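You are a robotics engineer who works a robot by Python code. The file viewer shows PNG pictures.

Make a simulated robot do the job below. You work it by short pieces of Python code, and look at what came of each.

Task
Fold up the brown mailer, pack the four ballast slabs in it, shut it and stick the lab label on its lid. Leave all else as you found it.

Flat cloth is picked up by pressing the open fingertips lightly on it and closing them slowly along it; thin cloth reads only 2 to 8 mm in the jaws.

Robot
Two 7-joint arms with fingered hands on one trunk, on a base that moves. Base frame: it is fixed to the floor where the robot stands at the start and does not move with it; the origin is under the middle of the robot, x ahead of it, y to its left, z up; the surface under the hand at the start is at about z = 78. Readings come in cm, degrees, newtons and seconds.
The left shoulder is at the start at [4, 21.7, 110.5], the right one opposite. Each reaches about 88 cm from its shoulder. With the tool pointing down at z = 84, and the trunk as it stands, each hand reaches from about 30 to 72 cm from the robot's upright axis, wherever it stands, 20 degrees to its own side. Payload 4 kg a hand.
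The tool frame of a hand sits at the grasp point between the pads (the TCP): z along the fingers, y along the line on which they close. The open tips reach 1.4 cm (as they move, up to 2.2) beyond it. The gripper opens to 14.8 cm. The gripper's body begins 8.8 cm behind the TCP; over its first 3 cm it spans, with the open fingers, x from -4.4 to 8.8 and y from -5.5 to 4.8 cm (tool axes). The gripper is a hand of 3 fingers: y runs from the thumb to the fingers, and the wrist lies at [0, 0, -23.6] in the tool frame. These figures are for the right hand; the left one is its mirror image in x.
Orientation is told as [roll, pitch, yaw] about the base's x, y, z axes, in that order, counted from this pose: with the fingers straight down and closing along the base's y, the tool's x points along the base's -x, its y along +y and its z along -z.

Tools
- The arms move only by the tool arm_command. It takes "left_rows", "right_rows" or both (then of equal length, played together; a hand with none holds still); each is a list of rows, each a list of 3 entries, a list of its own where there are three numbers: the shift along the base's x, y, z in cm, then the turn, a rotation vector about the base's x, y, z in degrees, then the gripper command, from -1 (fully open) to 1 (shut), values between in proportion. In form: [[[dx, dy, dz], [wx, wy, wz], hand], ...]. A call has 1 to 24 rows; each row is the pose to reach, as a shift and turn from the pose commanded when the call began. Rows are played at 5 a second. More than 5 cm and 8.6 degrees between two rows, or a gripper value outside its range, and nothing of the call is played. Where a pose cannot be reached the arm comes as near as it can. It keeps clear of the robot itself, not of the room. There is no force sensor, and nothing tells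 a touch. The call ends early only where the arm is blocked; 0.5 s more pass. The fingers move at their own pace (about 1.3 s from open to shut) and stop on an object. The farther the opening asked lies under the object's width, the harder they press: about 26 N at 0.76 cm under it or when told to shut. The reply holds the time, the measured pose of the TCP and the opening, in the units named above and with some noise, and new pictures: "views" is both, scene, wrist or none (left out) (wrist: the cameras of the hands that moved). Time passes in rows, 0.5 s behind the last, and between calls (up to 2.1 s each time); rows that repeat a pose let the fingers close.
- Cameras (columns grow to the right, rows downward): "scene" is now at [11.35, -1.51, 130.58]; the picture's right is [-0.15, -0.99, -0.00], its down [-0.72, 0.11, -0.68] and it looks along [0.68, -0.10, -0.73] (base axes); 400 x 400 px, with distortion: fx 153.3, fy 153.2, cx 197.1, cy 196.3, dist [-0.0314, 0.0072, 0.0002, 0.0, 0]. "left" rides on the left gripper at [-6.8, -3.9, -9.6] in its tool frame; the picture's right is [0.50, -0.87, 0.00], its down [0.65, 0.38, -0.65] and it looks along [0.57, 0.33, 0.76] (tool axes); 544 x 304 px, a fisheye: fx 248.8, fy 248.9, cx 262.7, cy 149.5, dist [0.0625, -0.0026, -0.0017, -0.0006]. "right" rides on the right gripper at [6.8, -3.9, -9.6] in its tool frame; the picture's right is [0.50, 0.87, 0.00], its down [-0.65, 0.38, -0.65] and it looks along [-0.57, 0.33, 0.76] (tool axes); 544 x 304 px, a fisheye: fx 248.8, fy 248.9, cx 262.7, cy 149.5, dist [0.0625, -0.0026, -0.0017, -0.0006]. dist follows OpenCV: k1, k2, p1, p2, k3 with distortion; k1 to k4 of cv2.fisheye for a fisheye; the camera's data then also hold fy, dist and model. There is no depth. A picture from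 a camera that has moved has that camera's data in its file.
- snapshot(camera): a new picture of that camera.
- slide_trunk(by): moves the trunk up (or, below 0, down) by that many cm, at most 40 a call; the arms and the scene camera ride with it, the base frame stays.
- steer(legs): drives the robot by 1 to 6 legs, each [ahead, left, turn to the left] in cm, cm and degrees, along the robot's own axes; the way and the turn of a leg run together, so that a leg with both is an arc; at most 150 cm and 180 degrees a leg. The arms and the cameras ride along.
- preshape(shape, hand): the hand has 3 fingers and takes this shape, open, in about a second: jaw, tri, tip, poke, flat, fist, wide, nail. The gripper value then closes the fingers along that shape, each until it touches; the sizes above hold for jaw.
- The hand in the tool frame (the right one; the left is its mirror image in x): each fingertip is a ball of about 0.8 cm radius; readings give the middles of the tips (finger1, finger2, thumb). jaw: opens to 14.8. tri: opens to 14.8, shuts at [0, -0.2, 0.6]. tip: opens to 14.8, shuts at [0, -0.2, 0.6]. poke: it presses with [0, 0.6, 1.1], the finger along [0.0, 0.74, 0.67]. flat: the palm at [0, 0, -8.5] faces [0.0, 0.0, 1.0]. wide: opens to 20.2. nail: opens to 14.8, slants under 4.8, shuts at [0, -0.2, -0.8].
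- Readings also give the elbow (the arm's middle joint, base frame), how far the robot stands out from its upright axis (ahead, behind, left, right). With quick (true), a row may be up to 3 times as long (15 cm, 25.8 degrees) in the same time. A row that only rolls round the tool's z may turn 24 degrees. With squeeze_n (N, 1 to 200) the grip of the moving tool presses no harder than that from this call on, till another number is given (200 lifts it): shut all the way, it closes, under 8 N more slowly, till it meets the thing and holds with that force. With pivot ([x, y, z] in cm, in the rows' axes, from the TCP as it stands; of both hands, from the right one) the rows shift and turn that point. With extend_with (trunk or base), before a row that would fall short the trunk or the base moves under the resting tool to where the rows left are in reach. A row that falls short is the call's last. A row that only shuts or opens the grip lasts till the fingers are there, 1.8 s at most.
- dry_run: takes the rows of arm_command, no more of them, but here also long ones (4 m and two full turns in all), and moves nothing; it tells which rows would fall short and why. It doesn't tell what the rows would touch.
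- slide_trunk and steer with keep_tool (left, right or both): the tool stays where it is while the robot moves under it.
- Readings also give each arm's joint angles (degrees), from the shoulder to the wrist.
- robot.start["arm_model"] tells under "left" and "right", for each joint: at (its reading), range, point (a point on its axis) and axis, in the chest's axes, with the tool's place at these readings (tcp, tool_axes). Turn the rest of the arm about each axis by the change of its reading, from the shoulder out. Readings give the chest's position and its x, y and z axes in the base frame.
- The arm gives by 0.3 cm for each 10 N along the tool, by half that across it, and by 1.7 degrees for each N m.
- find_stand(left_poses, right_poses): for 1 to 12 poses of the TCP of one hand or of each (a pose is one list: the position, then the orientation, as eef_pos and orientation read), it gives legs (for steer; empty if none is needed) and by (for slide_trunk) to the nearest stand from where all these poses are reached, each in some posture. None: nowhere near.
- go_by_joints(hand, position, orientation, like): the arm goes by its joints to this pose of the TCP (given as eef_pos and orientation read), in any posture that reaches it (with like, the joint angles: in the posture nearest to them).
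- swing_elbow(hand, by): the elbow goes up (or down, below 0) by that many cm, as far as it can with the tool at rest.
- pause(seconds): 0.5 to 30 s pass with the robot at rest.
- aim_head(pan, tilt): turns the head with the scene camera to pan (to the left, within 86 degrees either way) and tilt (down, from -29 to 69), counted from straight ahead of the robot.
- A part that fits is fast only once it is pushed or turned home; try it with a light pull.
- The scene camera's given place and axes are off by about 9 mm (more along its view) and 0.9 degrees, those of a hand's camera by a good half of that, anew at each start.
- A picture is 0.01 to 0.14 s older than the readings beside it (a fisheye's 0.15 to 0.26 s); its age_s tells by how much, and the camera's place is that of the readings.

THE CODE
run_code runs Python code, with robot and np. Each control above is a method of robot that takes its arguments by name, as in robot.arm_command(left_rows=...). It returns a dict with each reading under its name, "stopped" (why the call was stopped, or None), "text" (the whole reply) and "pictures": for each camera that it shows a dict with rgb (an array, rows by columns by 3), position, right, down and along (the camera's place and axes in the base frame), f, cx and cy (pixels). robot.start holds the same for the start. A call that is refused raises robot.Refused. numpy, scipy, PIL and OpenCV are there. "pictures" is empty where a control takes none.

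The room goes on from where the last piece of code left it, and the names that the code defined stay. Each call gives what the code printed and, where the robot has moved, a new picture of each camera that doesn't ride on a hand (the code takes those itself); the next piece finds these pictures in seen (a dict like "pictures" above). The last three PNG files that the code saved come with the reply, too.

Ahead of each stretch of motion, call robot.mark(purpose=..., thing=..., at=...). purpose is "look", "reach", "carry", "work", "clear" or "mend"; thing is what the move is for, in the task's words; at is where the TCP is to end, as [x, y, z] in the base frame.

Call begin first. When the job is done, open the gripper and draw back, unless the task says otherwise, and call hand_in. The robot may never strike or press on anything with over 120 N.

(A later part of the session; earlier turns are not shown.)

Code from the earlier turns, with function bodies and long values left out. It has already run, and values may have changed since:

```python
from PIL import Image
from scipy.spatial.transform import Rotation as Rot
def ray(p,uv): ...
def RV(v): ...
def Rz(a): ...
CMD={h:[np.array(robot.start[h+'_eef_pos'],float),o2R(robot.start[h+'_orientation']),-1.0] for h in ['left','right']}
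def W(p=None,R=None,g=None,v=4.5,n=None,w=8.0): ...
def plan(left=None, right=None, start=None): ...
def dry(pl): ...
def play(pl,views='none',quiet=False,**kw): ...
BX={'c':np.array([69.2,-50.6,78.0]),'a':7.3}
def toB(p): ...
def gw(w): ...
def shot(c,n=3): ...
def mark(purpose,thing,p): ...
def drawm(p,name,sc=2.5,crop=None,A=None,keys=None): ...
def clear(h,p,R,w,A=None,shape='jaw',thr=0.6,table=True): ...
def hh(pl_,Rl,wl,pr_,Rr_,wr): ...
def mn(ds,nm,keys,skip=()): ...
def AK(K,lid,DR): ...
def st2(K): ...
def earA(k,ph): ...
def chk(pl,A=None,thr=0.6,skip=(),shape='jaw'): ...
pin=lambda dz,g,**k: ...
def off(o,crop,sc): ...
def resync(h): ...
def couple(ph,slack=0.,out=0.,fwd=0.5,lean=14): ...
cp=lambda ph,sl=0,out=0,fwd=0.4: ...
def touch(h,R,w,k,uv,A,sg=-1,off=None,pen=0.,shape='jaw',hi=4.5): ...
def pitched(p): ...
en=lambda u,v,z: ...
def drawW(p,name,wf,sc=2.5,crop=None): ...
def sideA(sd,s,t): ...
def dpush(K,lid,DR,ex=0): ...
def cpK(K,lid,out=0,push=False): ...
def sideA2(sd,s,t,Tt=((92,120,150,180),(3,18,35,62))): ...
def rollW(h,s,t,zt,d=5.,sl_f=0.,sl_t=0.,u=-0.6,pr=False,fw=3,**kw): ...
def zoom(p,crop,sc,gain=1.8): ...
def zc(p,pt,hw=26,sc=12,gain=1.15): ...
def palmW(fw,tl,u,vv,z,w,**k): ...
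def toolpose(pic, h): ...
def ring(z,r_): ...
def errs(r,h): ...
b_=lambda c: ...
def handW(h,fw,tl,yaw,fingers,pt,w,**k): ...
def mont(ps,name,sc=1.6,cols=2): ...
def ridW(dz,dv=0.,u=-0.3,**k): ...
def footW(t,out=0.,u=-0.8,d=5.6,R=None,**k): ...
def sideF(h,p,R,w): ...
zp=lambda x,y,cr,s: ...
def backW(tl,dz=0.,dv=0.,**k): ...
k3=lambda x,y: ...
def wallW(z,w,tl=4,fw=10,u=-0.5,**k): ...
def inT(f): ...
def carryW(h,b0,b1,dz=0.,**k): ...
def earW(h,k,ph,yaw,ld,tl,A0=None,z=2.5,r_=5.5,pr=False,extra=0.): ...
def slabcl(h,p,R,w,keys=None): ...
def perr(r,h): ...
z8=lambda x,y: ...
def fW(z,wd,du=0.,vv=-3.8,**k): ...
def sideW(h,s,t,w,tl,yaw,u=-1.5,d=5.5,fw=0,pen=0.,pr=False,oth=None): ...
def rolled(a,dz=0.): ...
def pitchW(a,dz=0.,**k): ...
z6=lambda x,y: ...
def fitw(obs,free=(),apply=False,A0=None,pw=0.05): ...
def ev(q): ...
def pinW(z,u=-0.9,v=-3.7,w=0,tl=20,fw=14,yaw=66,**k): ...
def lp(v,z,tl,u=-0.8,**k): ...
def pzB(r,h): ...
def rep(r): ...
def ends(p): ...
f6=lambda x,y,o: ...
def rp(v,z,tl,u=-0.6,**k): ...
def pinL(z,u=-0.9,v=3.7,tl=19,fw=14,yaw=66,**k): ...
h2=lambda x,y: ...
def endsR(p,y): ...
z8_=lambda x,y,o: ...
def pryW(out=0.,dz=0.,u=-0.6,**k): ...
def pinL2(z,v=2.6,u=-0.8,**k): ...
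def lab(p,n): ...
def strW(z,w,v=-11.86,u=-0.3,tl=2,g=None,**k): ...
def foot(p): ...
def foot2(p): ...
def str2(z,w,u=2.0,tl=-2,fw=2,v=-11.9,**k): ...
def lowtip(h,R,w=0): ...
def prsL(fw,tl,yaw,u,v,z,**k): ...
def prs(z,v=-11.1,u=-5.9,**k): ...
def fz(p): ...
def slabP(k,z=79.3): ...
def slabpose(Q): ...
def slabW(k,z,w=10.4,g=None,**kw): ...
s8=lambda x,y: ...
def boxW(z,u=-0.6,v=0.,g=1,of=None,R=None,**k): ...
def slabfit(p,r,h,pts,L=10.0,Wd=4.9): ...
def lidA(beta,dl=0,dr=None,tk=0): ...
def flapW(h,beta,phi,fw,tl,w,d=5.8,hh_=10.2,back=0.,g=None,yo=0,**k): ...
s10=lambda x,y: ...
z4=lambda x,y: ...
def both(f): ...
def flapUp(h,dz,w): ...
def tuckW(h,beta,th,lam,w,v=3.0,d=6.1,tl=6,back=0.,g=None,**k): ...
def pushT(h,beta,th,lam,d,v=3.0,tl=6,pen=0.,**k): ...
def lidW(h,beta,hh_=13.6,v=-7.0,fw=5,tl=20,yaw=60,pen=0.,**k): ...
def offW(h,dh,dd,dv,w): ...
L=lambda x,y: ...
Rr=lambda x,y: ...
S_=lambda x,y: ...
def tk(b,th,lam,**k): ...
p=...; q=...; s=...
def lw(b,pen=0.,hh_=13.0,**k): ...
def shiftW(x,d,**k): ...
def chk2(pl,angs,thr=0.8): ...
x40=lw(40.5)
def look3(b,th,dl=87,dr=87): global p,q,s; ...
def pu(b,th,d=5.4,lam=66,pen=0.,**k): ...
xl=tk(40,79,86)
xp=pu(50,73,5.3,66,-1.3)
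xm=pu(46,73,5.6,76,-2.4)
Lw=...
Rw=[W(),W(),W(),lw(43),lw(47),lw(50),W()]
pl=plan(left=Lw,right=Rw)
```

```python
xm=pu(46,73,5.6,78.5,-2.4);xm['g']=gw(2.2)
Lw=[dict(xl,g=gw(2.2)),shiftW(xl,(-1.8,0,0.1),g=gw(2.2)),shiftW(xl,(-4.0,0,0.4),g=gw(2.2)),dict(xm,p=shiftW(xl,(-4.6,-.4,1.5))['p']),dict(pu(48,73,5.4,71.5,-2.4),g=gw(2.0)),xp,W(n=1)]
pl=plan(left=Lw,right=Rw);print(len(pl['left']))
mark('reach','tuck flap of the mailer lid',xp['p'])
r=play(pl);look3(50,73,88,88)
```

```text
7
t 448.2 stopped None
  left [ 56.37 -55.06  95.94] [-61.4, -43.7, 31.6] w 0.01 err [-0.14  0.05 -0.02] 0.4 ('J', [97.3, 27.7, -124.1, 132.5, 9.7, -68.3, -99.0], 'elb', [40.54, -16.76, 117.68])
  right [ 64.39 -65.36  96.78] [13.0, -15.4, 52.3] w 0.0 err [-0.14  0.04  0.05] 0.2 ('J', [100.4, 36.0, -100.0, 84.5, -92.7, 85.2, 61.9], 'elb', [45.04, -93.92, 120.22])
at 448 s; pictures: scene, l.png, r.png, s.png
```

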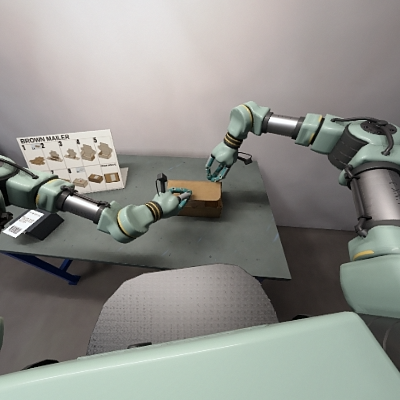

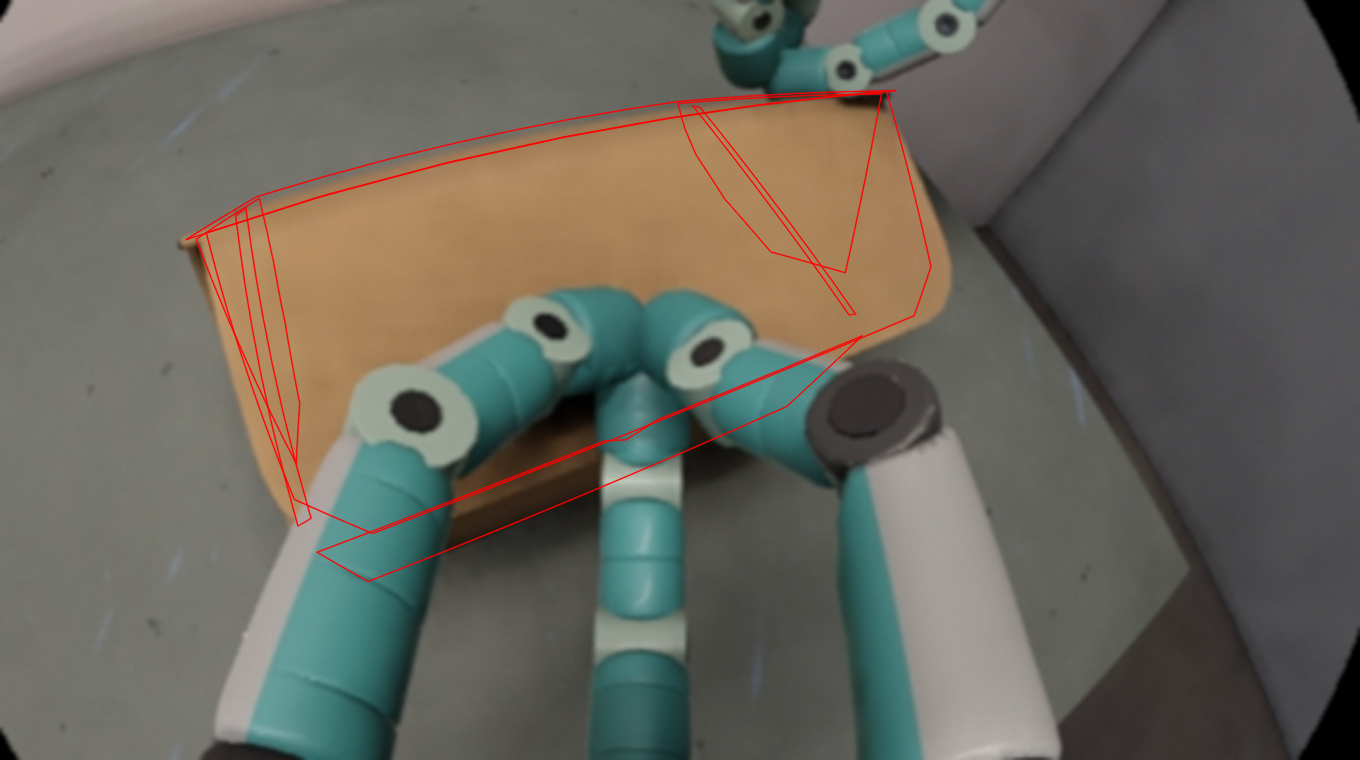

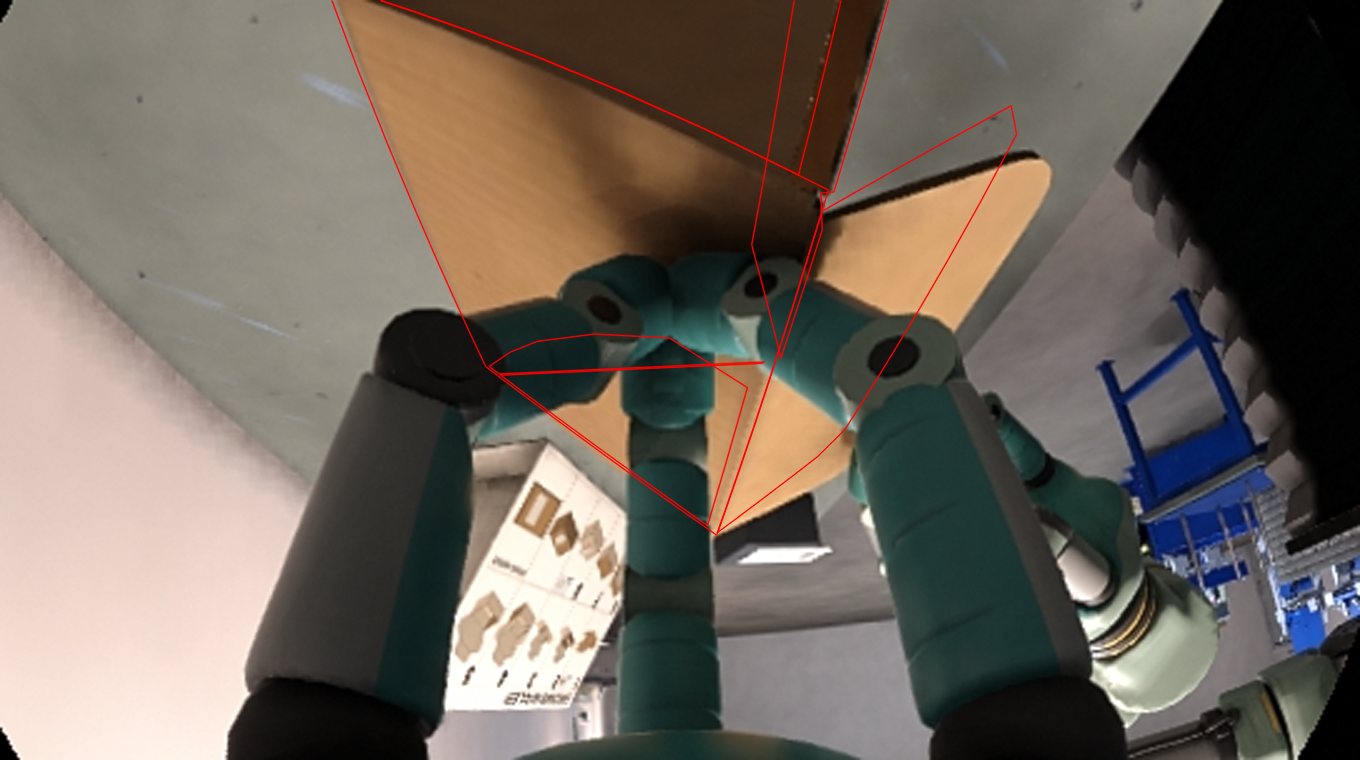

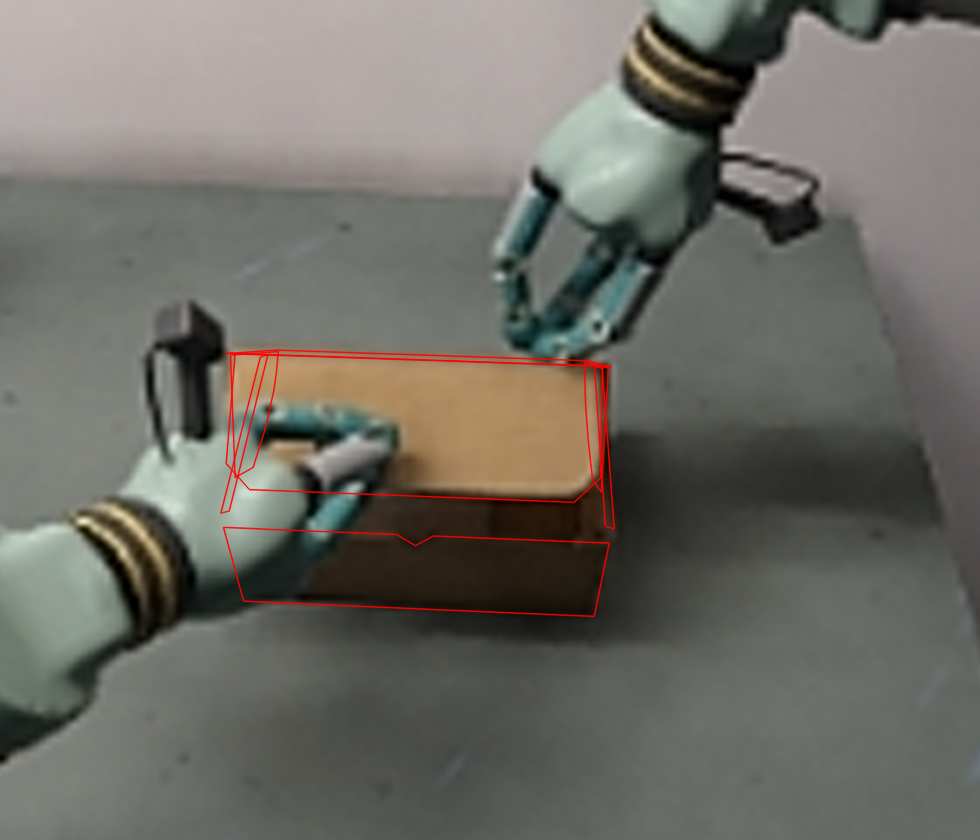

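```python
SEQ=[(50.5,72,5.4),(51.5,82,5.4),(53,92,5.4),(55,99,5.4),(58,102.5,5.4)]
pl=plan(left=[pu(b,th,d) for b,th,d in SEQ]+[W(n=1)],right=[lw(b) for b,th,d in SEQ]+[W()])
chk2(pl,[x[:2] for x in SEQ],thr=0.5);d=dry(pl)
if 'every row' in d['text']:
    mark('work','tuck flap of the mailer lid',pl['left'][-1][0]);r=play(pl);look3(58,102,88,88)
```

```text
0 (50.5, 72) | left [-9.5  2.3 16.8] {'tuck:f2tip': 0.0, 'tuck:f2L1': 0.1, 'tuck:f1tip': 0.4} | right [-1.2 -7.2 18.6] {'lid:f1tip': 0.0, 'lid:f1L1': 0.1, 'tuck:f1L1': 0.1} (9.4, 'thtip', 'f2L1')
1 (51.5, 82) | left [-9.1  2.3 15.5] {'tuck:f2tip': 0.0, 'tuck:f1tip': 0.2, 'tuck:f2L1': 0.3} | right [-1.3 -7.2 18.5] {'lid:f1tip': 0.0, 'lid:f1L1': 0.1, 'tuck:f1L1': 0.2} (9.3, 'thtip', 'f2L1')
2 (53, 92) | left [-8.7  2.3 14.3] {'tuck:f1tip': 0.0, 'tuck:f2tip': 0.1, 'tuck:f1L1': 0.4} | right [-1.6 -7.2 18.2] {'lid:f1tip': 0.0, 'lid:f1L1': 0.1, 'tuck:f1L1': 0.2} (9.2, 'thtip', 'f2tip')
3 (55, 99) | left [-8.4  2.3 13.3] {'tuck:f1tip': 0.0, 'tuck:f2tip': 0.3, 'tuck:f1L1': 0.4} | right [-1.9 -7.2 17.9] {'lid:f1tip': 0.0, 'lid:f1L1': 0.1, 'tuck:f1L1': 0.2} (9.0, 'thtip', 'f2tip')
4 (58, 102.5) | left [-8.4  2.3 12.3] {'tuck:f1tip': 0.0, 'tuck:f1L1': 0.3, 'tuck:f2tip': 0.5} | right [-2.4 -7.2 17.4] {'lid:f1tip': 0.0, 'lid:f1L1': 0.1, 'tuck:f1L1': 0.2} (8.9, 'thL1', 'f2tip')
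5 (58, 102.5) | left [-8.4  2.3 12.3] {'tuck:f1tip': 0.0, 'tuck:f1L1': 0.3, 'tuck:f2tip': 0.5} | right [-2.4 -7.2 17.4] {'lid:f1tip': 0.0, 'lid:f1L1': 0.1, 'tuck:f1L1': 0.2} (8.9, 'thL1', 'f2tip')
6 rows; every row is in reach
left fingertips at the last pose, as now bent (base frame): [[59.1, -55.2, 90.1], [58.3, -55.5, 89.4], [58.4, -56.0, 90.5]]
right fingertips at the last pose, as now bent (base frame): [[62.8, -65.4, 94.7], [63.4, -64.6, 95.0], [63.8, -65.5, 94.7]]
t 450.0 stopped None
  left [ 58.04 -55.31  90.28] [-61.7, -43.6, 31.6] w 0.01 err [-0.09 -0.05  0.03] 0.7 ('J', [89.1, 26.4, -125.4, 124.1, 0.3, -64.6, -98.6], 'elb', [40.78, -17.68, 112.87])
  right [ 63.11 -65.22  95.38] [8.2, -18.6, 53.8] w 0.0 err [-0.13  0.06  0.02] 0.2 ('J', [99.6, 39.2, -99.9, 94.4, -98.6, 78.5, 71.0], 'elb', [44.56, -95.54, 119.35])
at 450 s; pictures: scene, l.png, r.png, s.png
```

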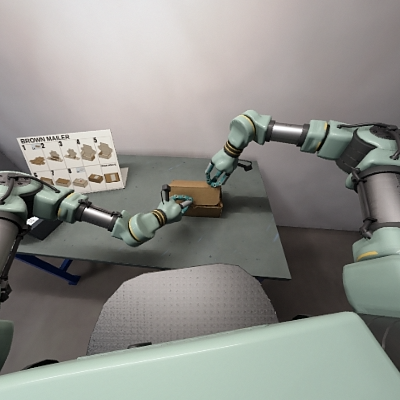

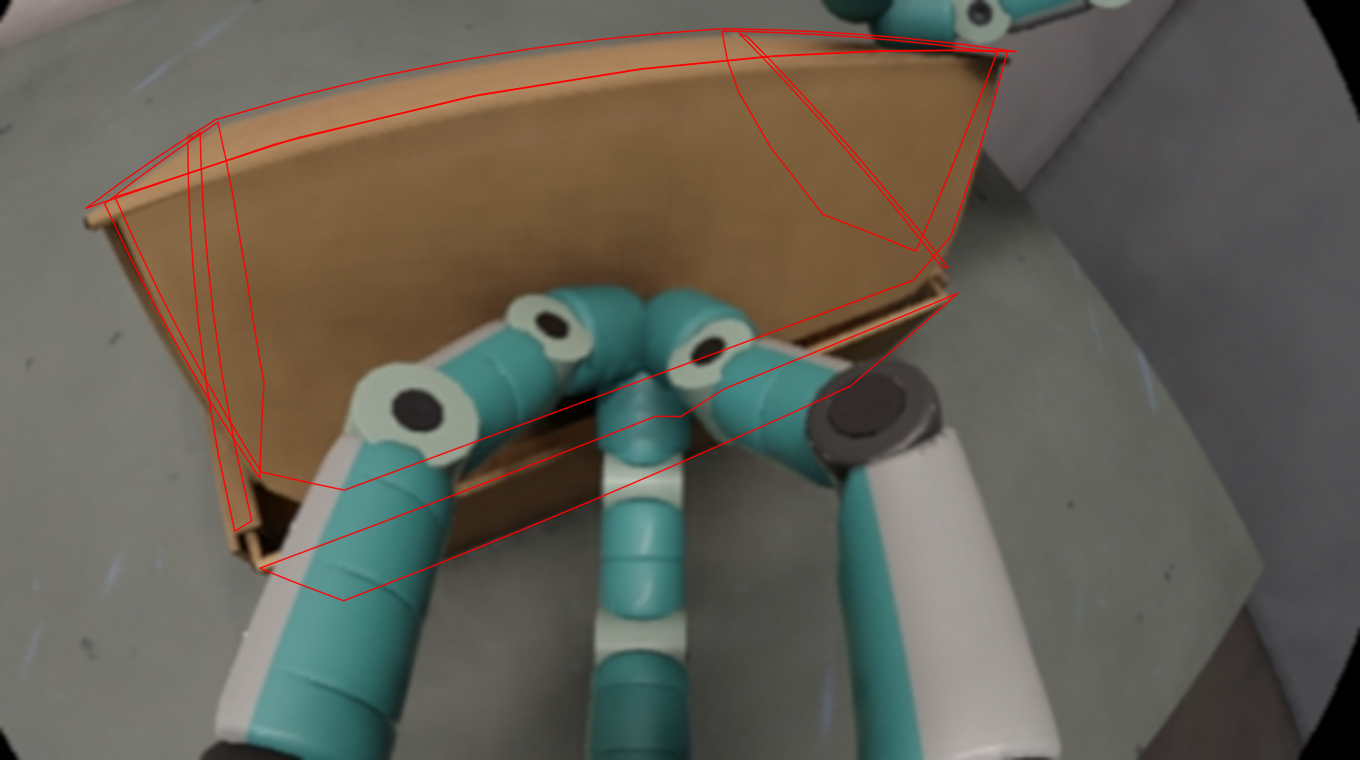

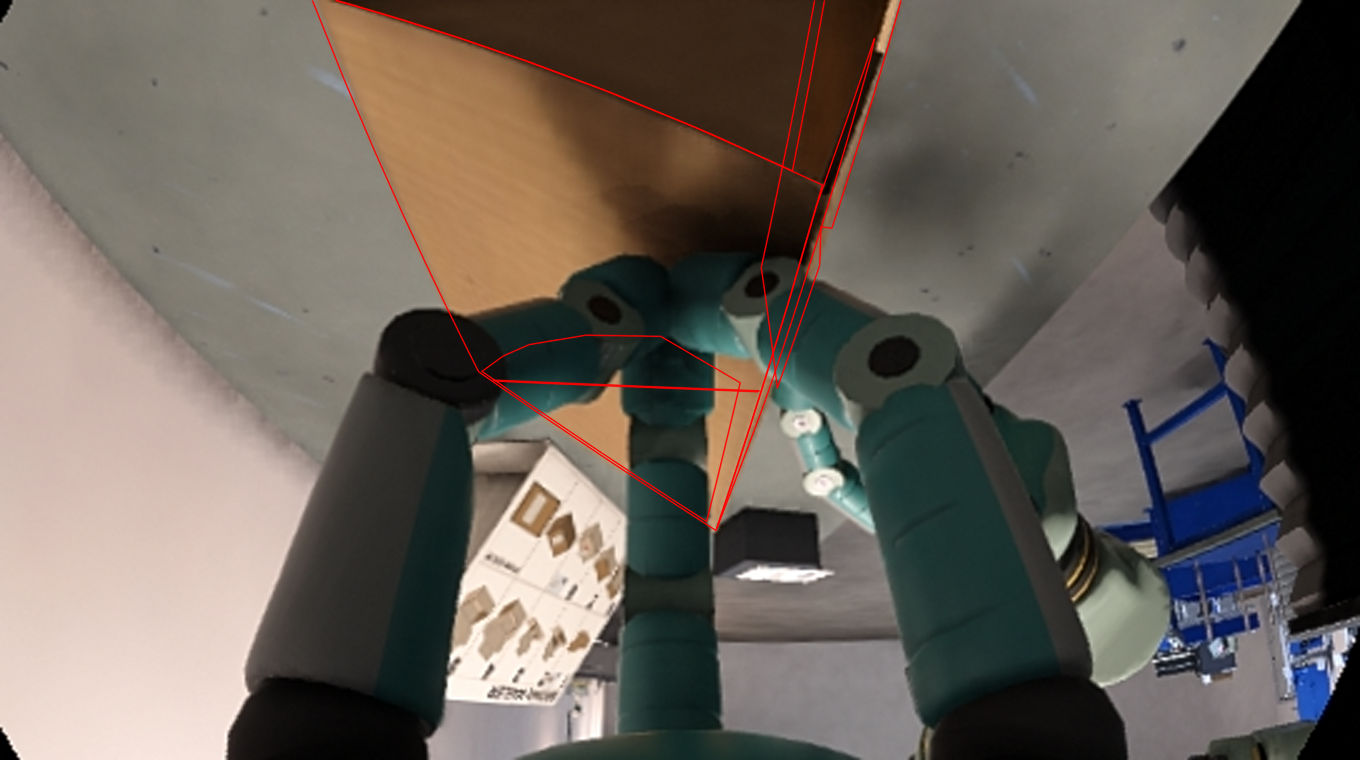

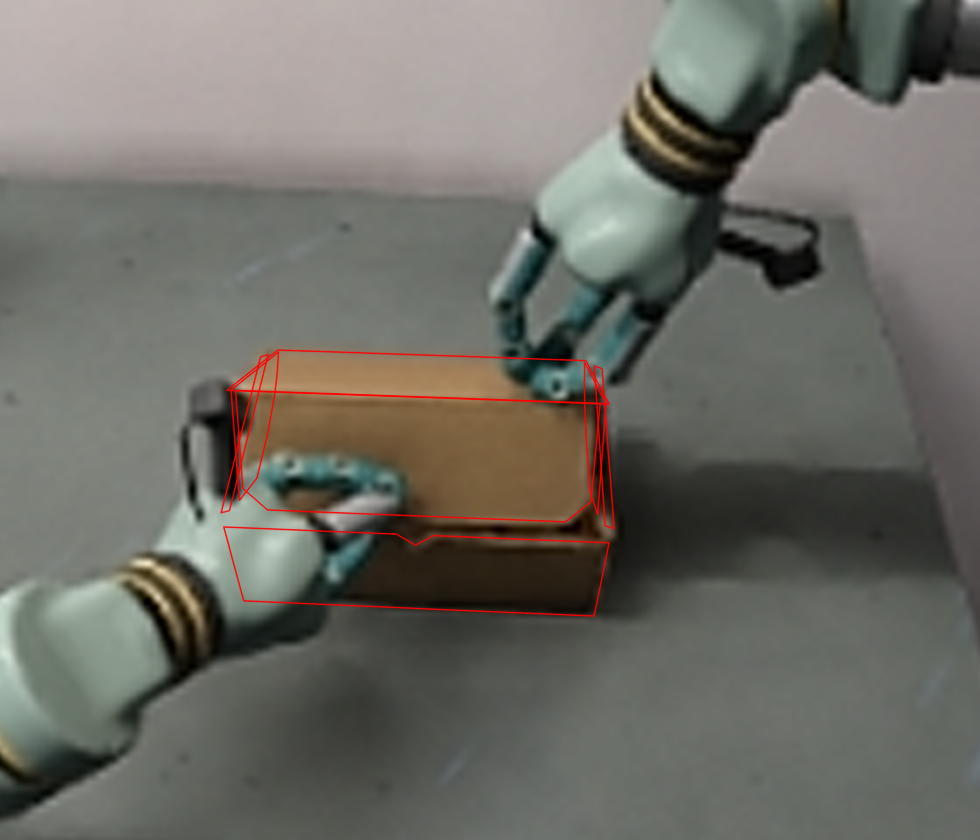

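```python
Image.fromarray(zoom(q,(300,0,380,120),9,2.0)).save('r.png')
Image.fromarray(zoom(p,(300,80,400,160),11,1.8)).save('l.png')
Image.fromarray(zoom(p,(70,160,250,250),7,1.8)).save('s.png')
```

```text
at 450 s; pictures: r.png, l.png, s.png
```

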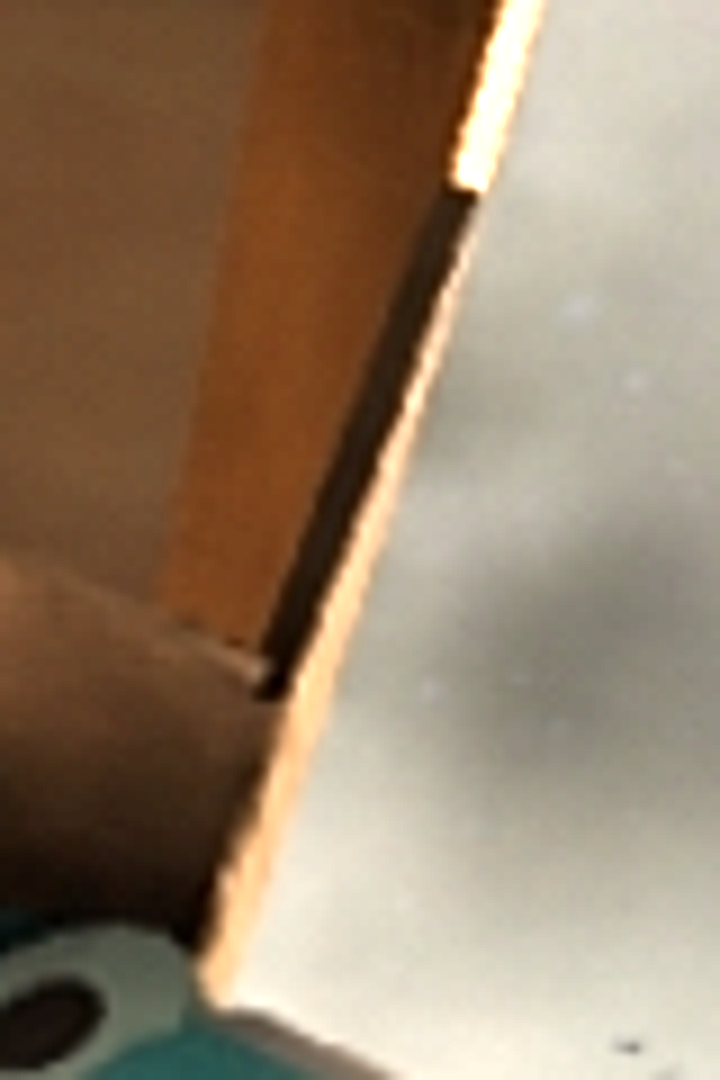

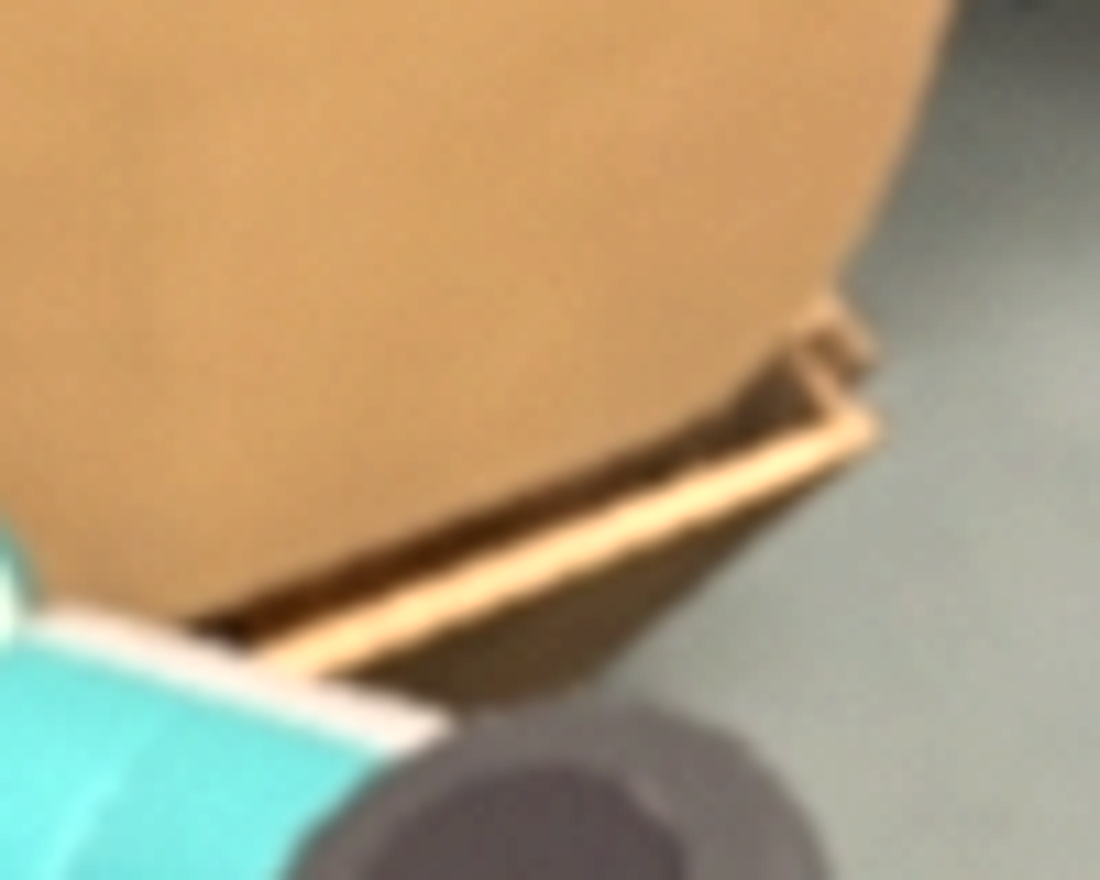

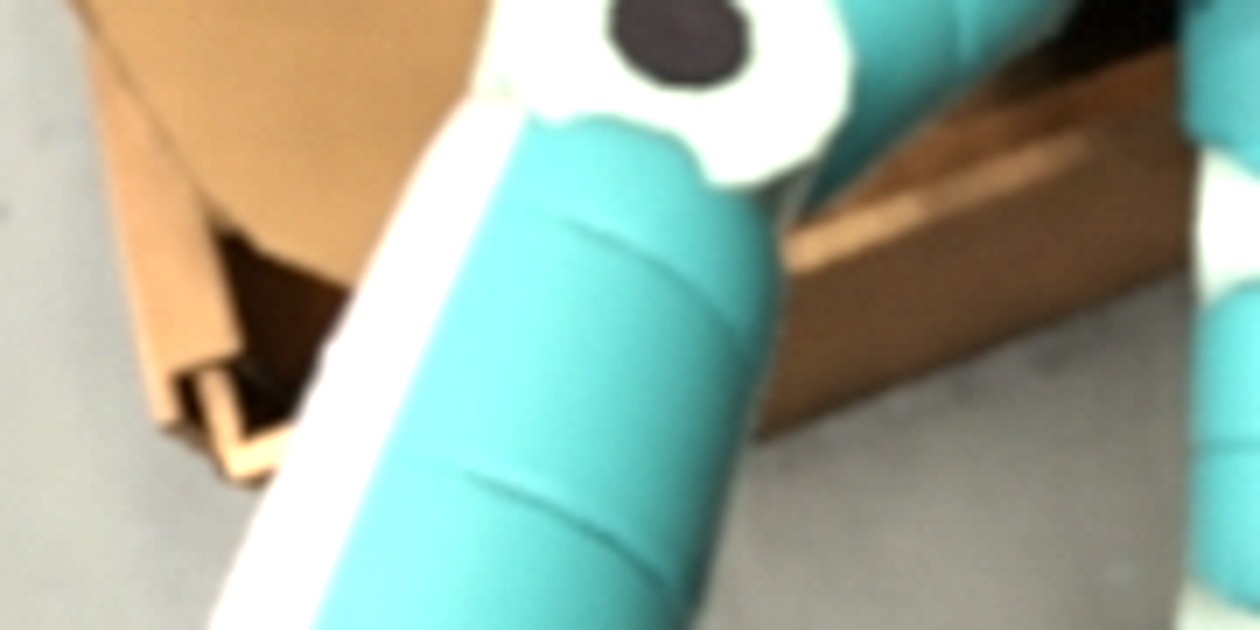

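```python
def ray2(pic,uv):
    o=toB(pic['position']);d_=Rz(BX['a']).T@np.array(ray(pic,np.array(uv)-.5)).ravel()[-3:];return o,d_
def x2(a,b):
    M=np.array([[a[1][0],-b[1][0]],[a[1][2],-b[1][2]]]);t=np.linalg.solve(M,[b[0][0]-a[0][0],b[0][2]-a[0][2]]);return np.round(a[0]+t[0]*a[1],2),np.round(b[0]+t[1]*b[1],2)
Lz=lambda x,y:(300+x/11,80+y/11);Rq=lambda x,y:(300+x/9,y/9)
print('cams',toB(p['position']),toB(q['position']))
print('tuck edge',x2(ray2(p,Lz(450,518)),ray2(q,Rq(480,192))))
print('F rim mid',x2(ray2(p,Lz(550,548)),ray2(q,Rq(502,80))))
print('crease',x2(ray2(p,(1005/2.5,60/2.5)),ray2(q,Rq(275,685))))
```

```text
cams [-13.03   6.9   22.98] [ -2.52 -17.88  24.32]
tuck edge (array([-7.9 , -5.8 ,  9.26]), array([-7.9 , -9.02,  9.26]))
F rim mid (array([-8.11, -7.2 ,  8.47]), array([-8.11, -9.58,  8.47]))
crease (array([ -5.04, -10.15,  16.5 ]), array([ -5.04, -10.5 ,  16.5 ]))
at 450 s; pictures: none, as the robot has not moved
```

```python
SEQ=[(58.3,106.5,5.4),(60.5,106.5,5.35),(64,105,5.2)]
pl=plan(left=[pu(b,th,d) for b,th,d in SEQ]+[W(n=1)],right=[lw(b) for b,th,d in SEQ]+[W()])
chk2(pl,[x[:2] for x in SEQ],thr=0.9);d=dry(pl)
if 'every row' in d['text']:
    r=play(pl);look3(64,103,88,88)
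```

```text
0 (58.3, 106.5) | left [-8.1  2.3 12. ] {'tuck:f1tip': 0.0, 'tuck:f1L1': 0.3, 'tuck:f2tip': 0.6, 'tuck:thtip': 0.7} | right [-2.4 -7.2 17.3] {'lid:f1tip': 0.0, 'lid:f1L1': 0.1, 'tuck:f1L1': 0.2, 'lid:f2tip': 0.8, 'lid:thtip': 0.8} (8.8, 'thL1', 'f2tip')
1 (60.5, 106.5) | left [-8.2  2.3 11.4] {'tuck:f1tip': 0.0, 'tuck:f1L1': 0.2, 'tuck:f2tip': 0.6, 'tuck:thtip': 0.7, 'F:f2L1': 0.7} | right [-2.7 -7.2 16.9] {'lid:f1tip': 0.0, 'lid:f1L1': 0.1, 'tuck:f1L1': 0.3, 'lid:f2tip': 0.7, 'lid:thtip': 0.8} (8.7, 'thL1', 'f2L1')
2 (64, 105) | left [-8.4  2.3 10.7] {'tuck:f1tip': 0.0, 'tuck:f1L1': 0.2, 'F:f2tip': 0.3, 'F:f2L1': 0.3, 'tuck:f2tip': 0.6, 'tuck:thtip': 0.7} | right [-3.2 -7.2 16.2] {'lid:f1tip': 0.0, 'lid:f1L1': 0.1, 'tuck:f1L1': 0.3, 'lid:f2tip': 0.7, 'lid:thtip': 0.7} (8.6, 'thL1', 'f2L1')
3 (64, 105) | left [-8.4  2.3 10.7] {'tuck:f1tip': 0.0, 'tuck:f1L1': 0.2, 'F:f2tip': 0.3, 'F:f2L1': 0.3, 'tuck:f2tip': 0.6, 'tuck:thtip': 0.7} | right [-3.2 -7.2 16.2] {'lid:f1tip': 0.0, 'lid:f1L1': 0.1, 'tuck:f1L1': 0.3, 'lid:f2tip': 0.7, 'lid:thtip': 0.7} (8.6, 'thL1', 'f2L1')
4 rows; every row is in reach
left fingertips at the last pose, as now bent (base frame): [[59.0, -55.1, 88.7], [58.2, -55.5, 87.8], [58.3, -56.0, 88.9]]
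right fingertips at the last pose, as now bent (base frame): [[61.8, -65.3, 93.5], [62.6, -64.5, 93.9], [63.0, -65.4, 93.6]]
t 451.2 stopped None
  left [ 57.89 -55.06  88.62] [-61.5, -43.7, 31.6] w 0.01 err [-0.18  0.19 -0.06] 0.5 ('J', [86.7, 26.3, -125.7, 122.5, -2.1, -64.4, -98.3], 'elb', [40.93, -17.41, 111.09])
  right [ 62.42 -65.38  94.31] [5.7, -20.0, 54.5] w 0.0 err [ 0.01 -0.17  0.09] 0.2 ('J', [98.7, 40.7, -100.2, 99.5, -102.6, 75.1, 76.1], 'elb', [44.09, -96.85, 119.01])
at 451 s; pictures: scene, l.png, r.png, s.png
```

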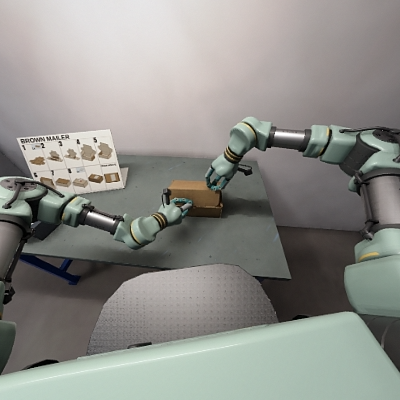

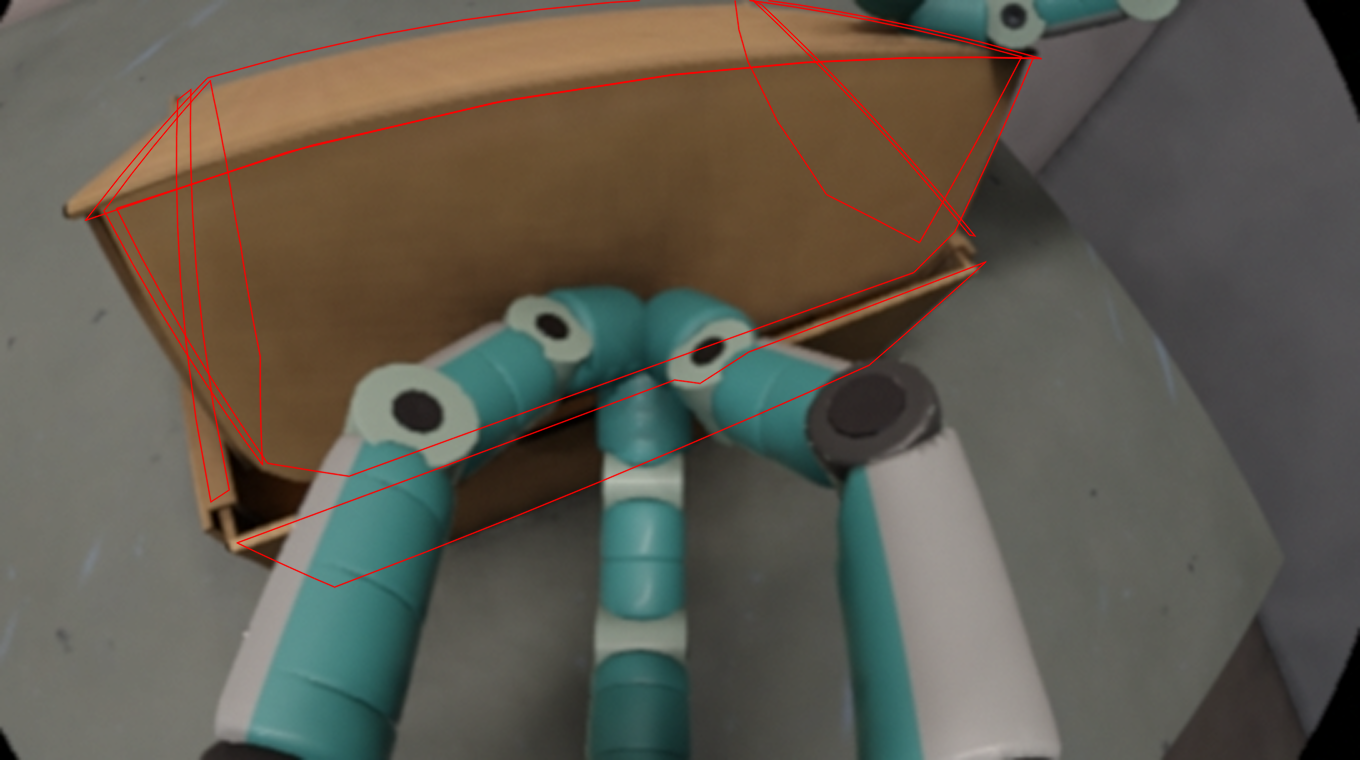

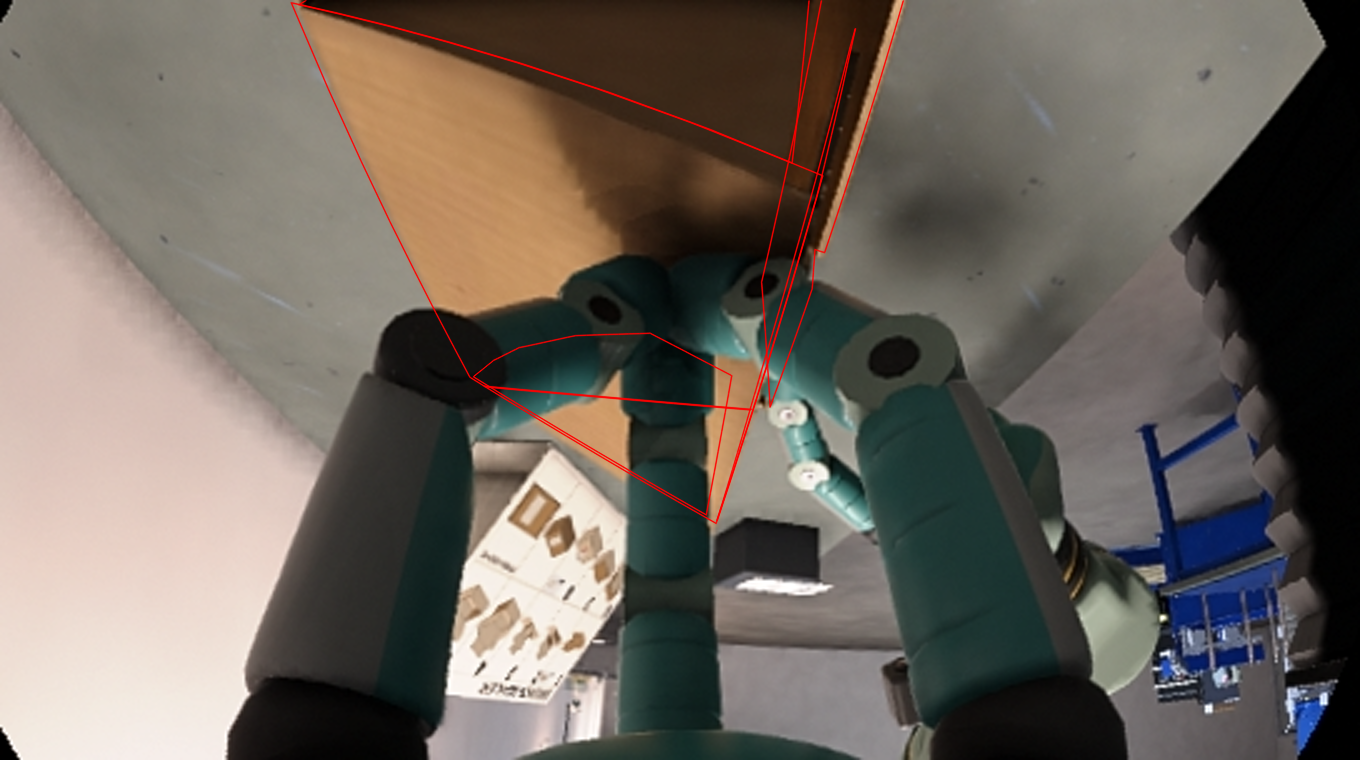

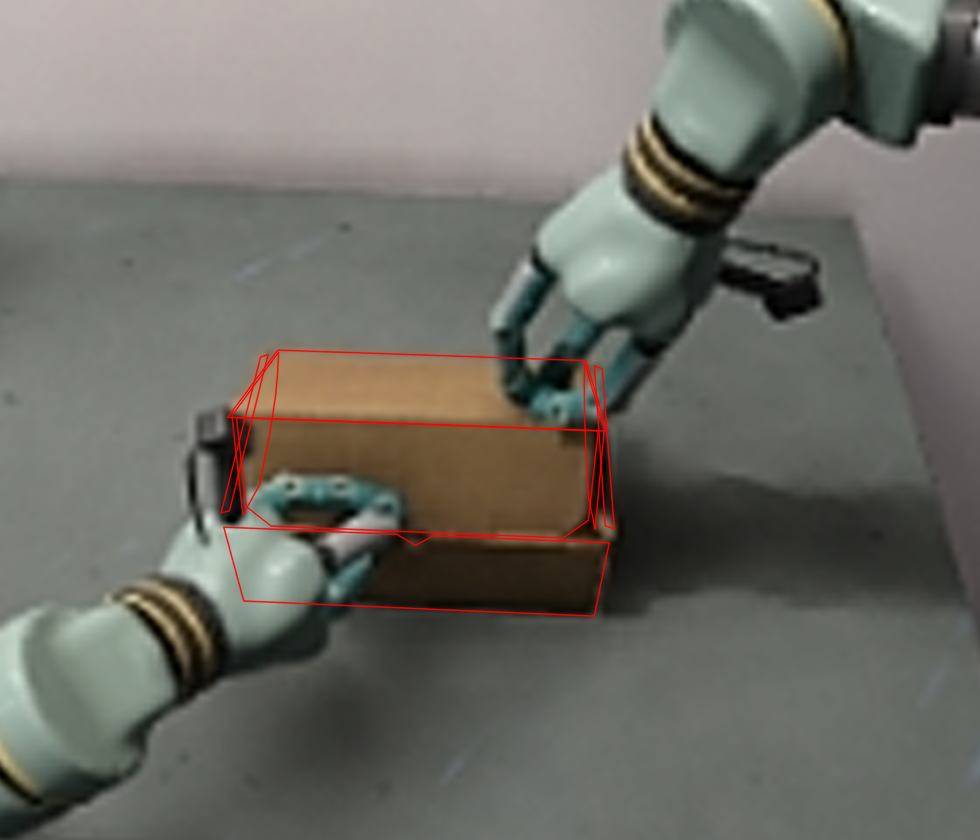

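```python
Image.fromarray(zoom(q,(300,0,380,120),9,2.5)).save('r.png')
Image.fromarray(zoom(p,(300,80,400,160),11,2.2)).save('l.png')
Image.fromarray(zoom(p,(15,20,165,240),5,2.0)).save('s.png')
```

```text
at 451 s; pictures: r.png, l.png, s.png
```

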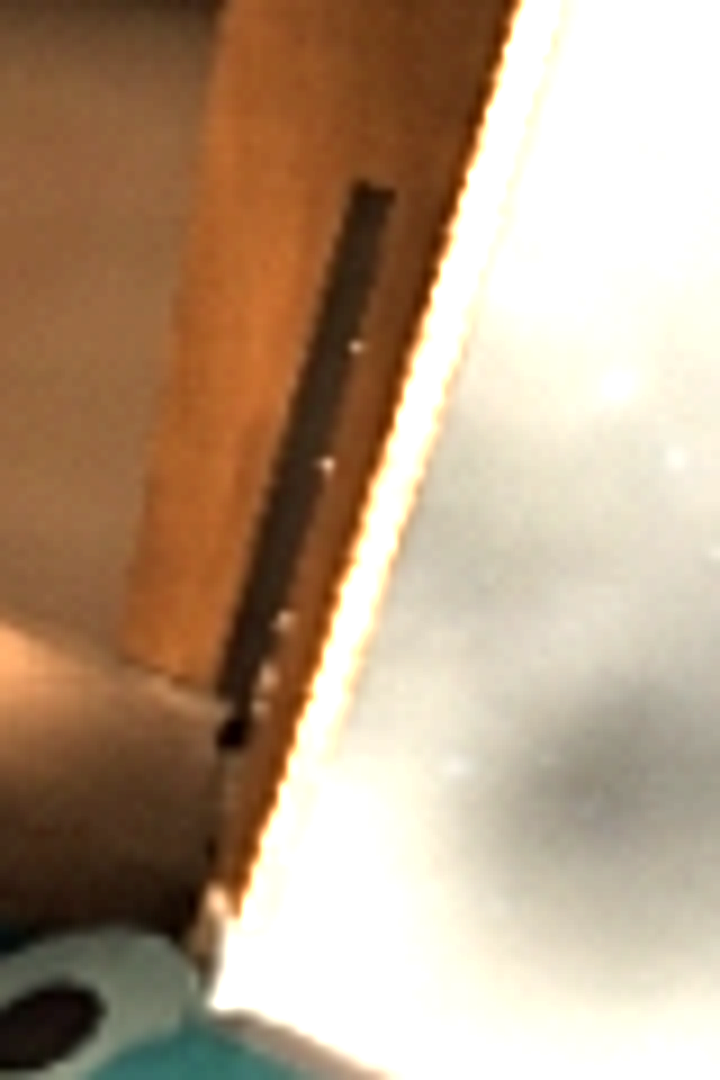

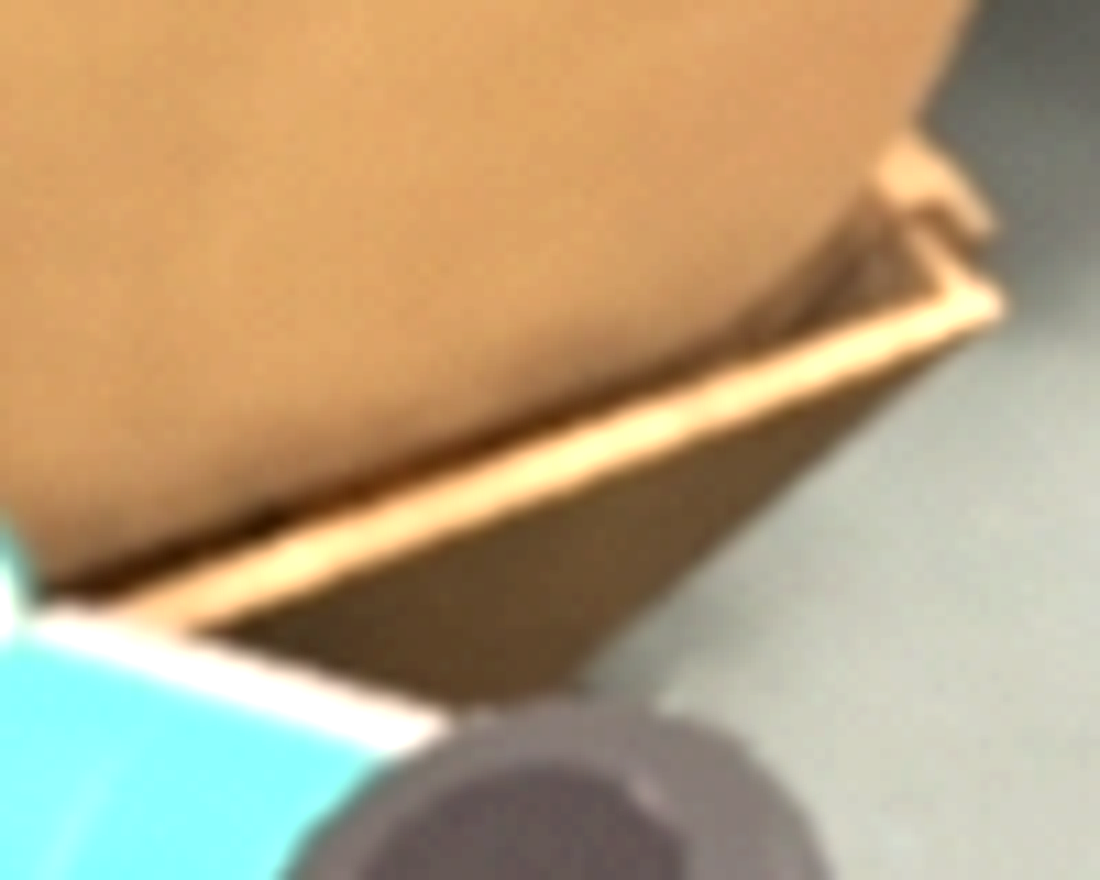

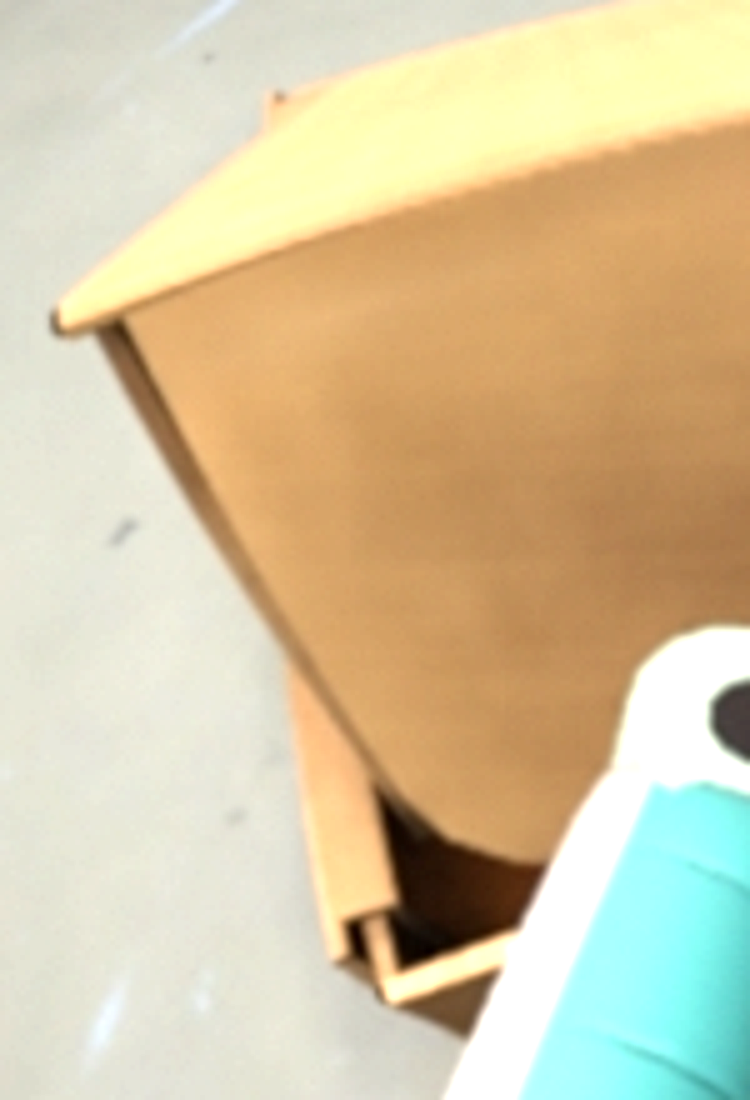

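```python
print('tuck edge',x2(ray2(p,Lz(450,437)),ray2(q,Rq(395,190))))
print('F rim mid',x2(ray2(p,Lz(550,458)),ray2(q,Rq(512,80))))
print('crease',x2(ray2(p,(1035/2.5,55/2.5)),ray2(q,Rq(235,725))))
x0=dict(p=CMD['left'][0],R=CMD['left'][1],g=1,v=4.5,n=None,w=8.)
Lw=[shiftW(x0,(-0.25,0,0.15)),shiftW(x0,(-1.3,0,0.6)),shiftW(x0,(-3.5,1,2.0)),shiftW(x0,(-5,3,4.0)),W(),W(),W(n=1)]
BS=[66.5,69,73,78,83,86]
pl=plan(left=Lw,right=[lw(b) for b in BS]+[W()])
chk2(pl,[(66.5,101),(69,99.5),(73,98),(78,95),(83,92),(86,91)],thr=0.9);d=dry(pl)
```

```text
tuck edge (array([-7.63, -5.61,  8.04]), array([-7.63, -8.96,  8.04]))
F rim mid (array([-8.16, -5.94,  8.38]), array([ -8.16, -10.21,   8.38]))
crease (array([ -5.62, -10.34,  15.42]), array([ -5.62, -10.27,  15.42]))
0 (66.5, 101) | left [-8.7  2.3 10.8] {'tuck:f1tip': 0.0, 'tuck:f1L1': 0.3, 'F:f2tip': 0.5, 'tuck:f2tip': 0.6, 'F:f2L1': 0.6, 'tuck:thtip': 0.7} | right [-3.5 -7.2 15.7] {'lid:f1tip': 0.0, 'lid:f1L1': 0.2, 'tuck:f1L1': 0.3, 'lid:thtip': 0.7, 'lid:f2tip': 0.7} (8.3, 'thL1', 'f2L1')
1 (69, 99.5) | left [-9.7  2.3 11.3] {} | right [-3.8 -7.2 15.2] {'lid:f1tip': 0.0, 'lid:f1L1': 0.2, 'tuck:f1L1': 0.4, 'lid:thtip': 0.6, 'lid:f2tip': 0.7, 'tuck:f1tip': 0.9} (8.4, 'thL1', 'f2L1')
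2 (73, 98) | left [-11.9   3.3  12.7] {} | right [-4.2 -7.2 14.3] {'lid:f1tip': 0.0, 'lid:f1L1': 0.3, 'tuck:f1L1': 0.4, 'lid:thtip': 0.5, 'lid:f2tip': 0.7, 'tuck:f1tip': 0.9} (9.4, 'thtip', 'f2L1')
3 (78, 95) | left [-13.4   5.3  14.7] {} | right [-4.6 -7.2 13.2] {'lid:f1tip': 0.0, 'lid:f1L1': 0.4, 'lid:thtip': 0.4, 'tuck:f1L1': 0.5, 'lid:f2tip': 0.6, 'tuck:f1tip': 0.8} (10.9, 'thtip', 'f2L2')
4 (83, 92) | left [-13.4   5.3  14.7] {} | right [-4.9 -7.2 12. ] {'lid:f1tip': 0.0, 'lid:thtip': 0.3, 'lid:f1L1': 0.5, 'lid:f2tip': 0.6, 'tuck:f1L1': 0.6, 'tuck:f1tip': 0.8} (10.4, 'thtip', 'f2L2')
5 (86, 91) | left [-13.4   5.3  14.7] {} | right [-5.  -7.2 11.3] {'lid:f1tip': 0.0, 'lid:thtip': 0.2, 'lid:f1L1': 0.5, 'lid:f2tip': 0.5, 'tuck:f1L1': 0.6, 'tuck:f1tip': 0.8} (10.3, 'thtip', 'f2L2')
6 (86, 91) | left [-13.4   5.3  14.7] {} | right [-5.  -7.2 11.3] {'lid:f1tip': 0.0, 'lid:thtip': 0.2, 'lid:f1L1': 0.5, 'lid:f2tip': 0.5, 'tuck:f1L1': 0.6, 'tuck:f1tip': 0.8} (10.3, 'thtip', 'f2L2')
7 rows; every row is in reach
left fingertips at the last pose, as now bent (base frame): [[54.2, -51.7, 92.6], [53.5, -52.1, 91.8], [53.6, -52.6, 92.9]]
right fingertips at the last pose, as now bent (base frame): [[60.1, -65.1, 88.6], [60.8, -64.3, 89.0], [61.2, -65.3, 88.7]]
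at 451 s; pictures: scene
```

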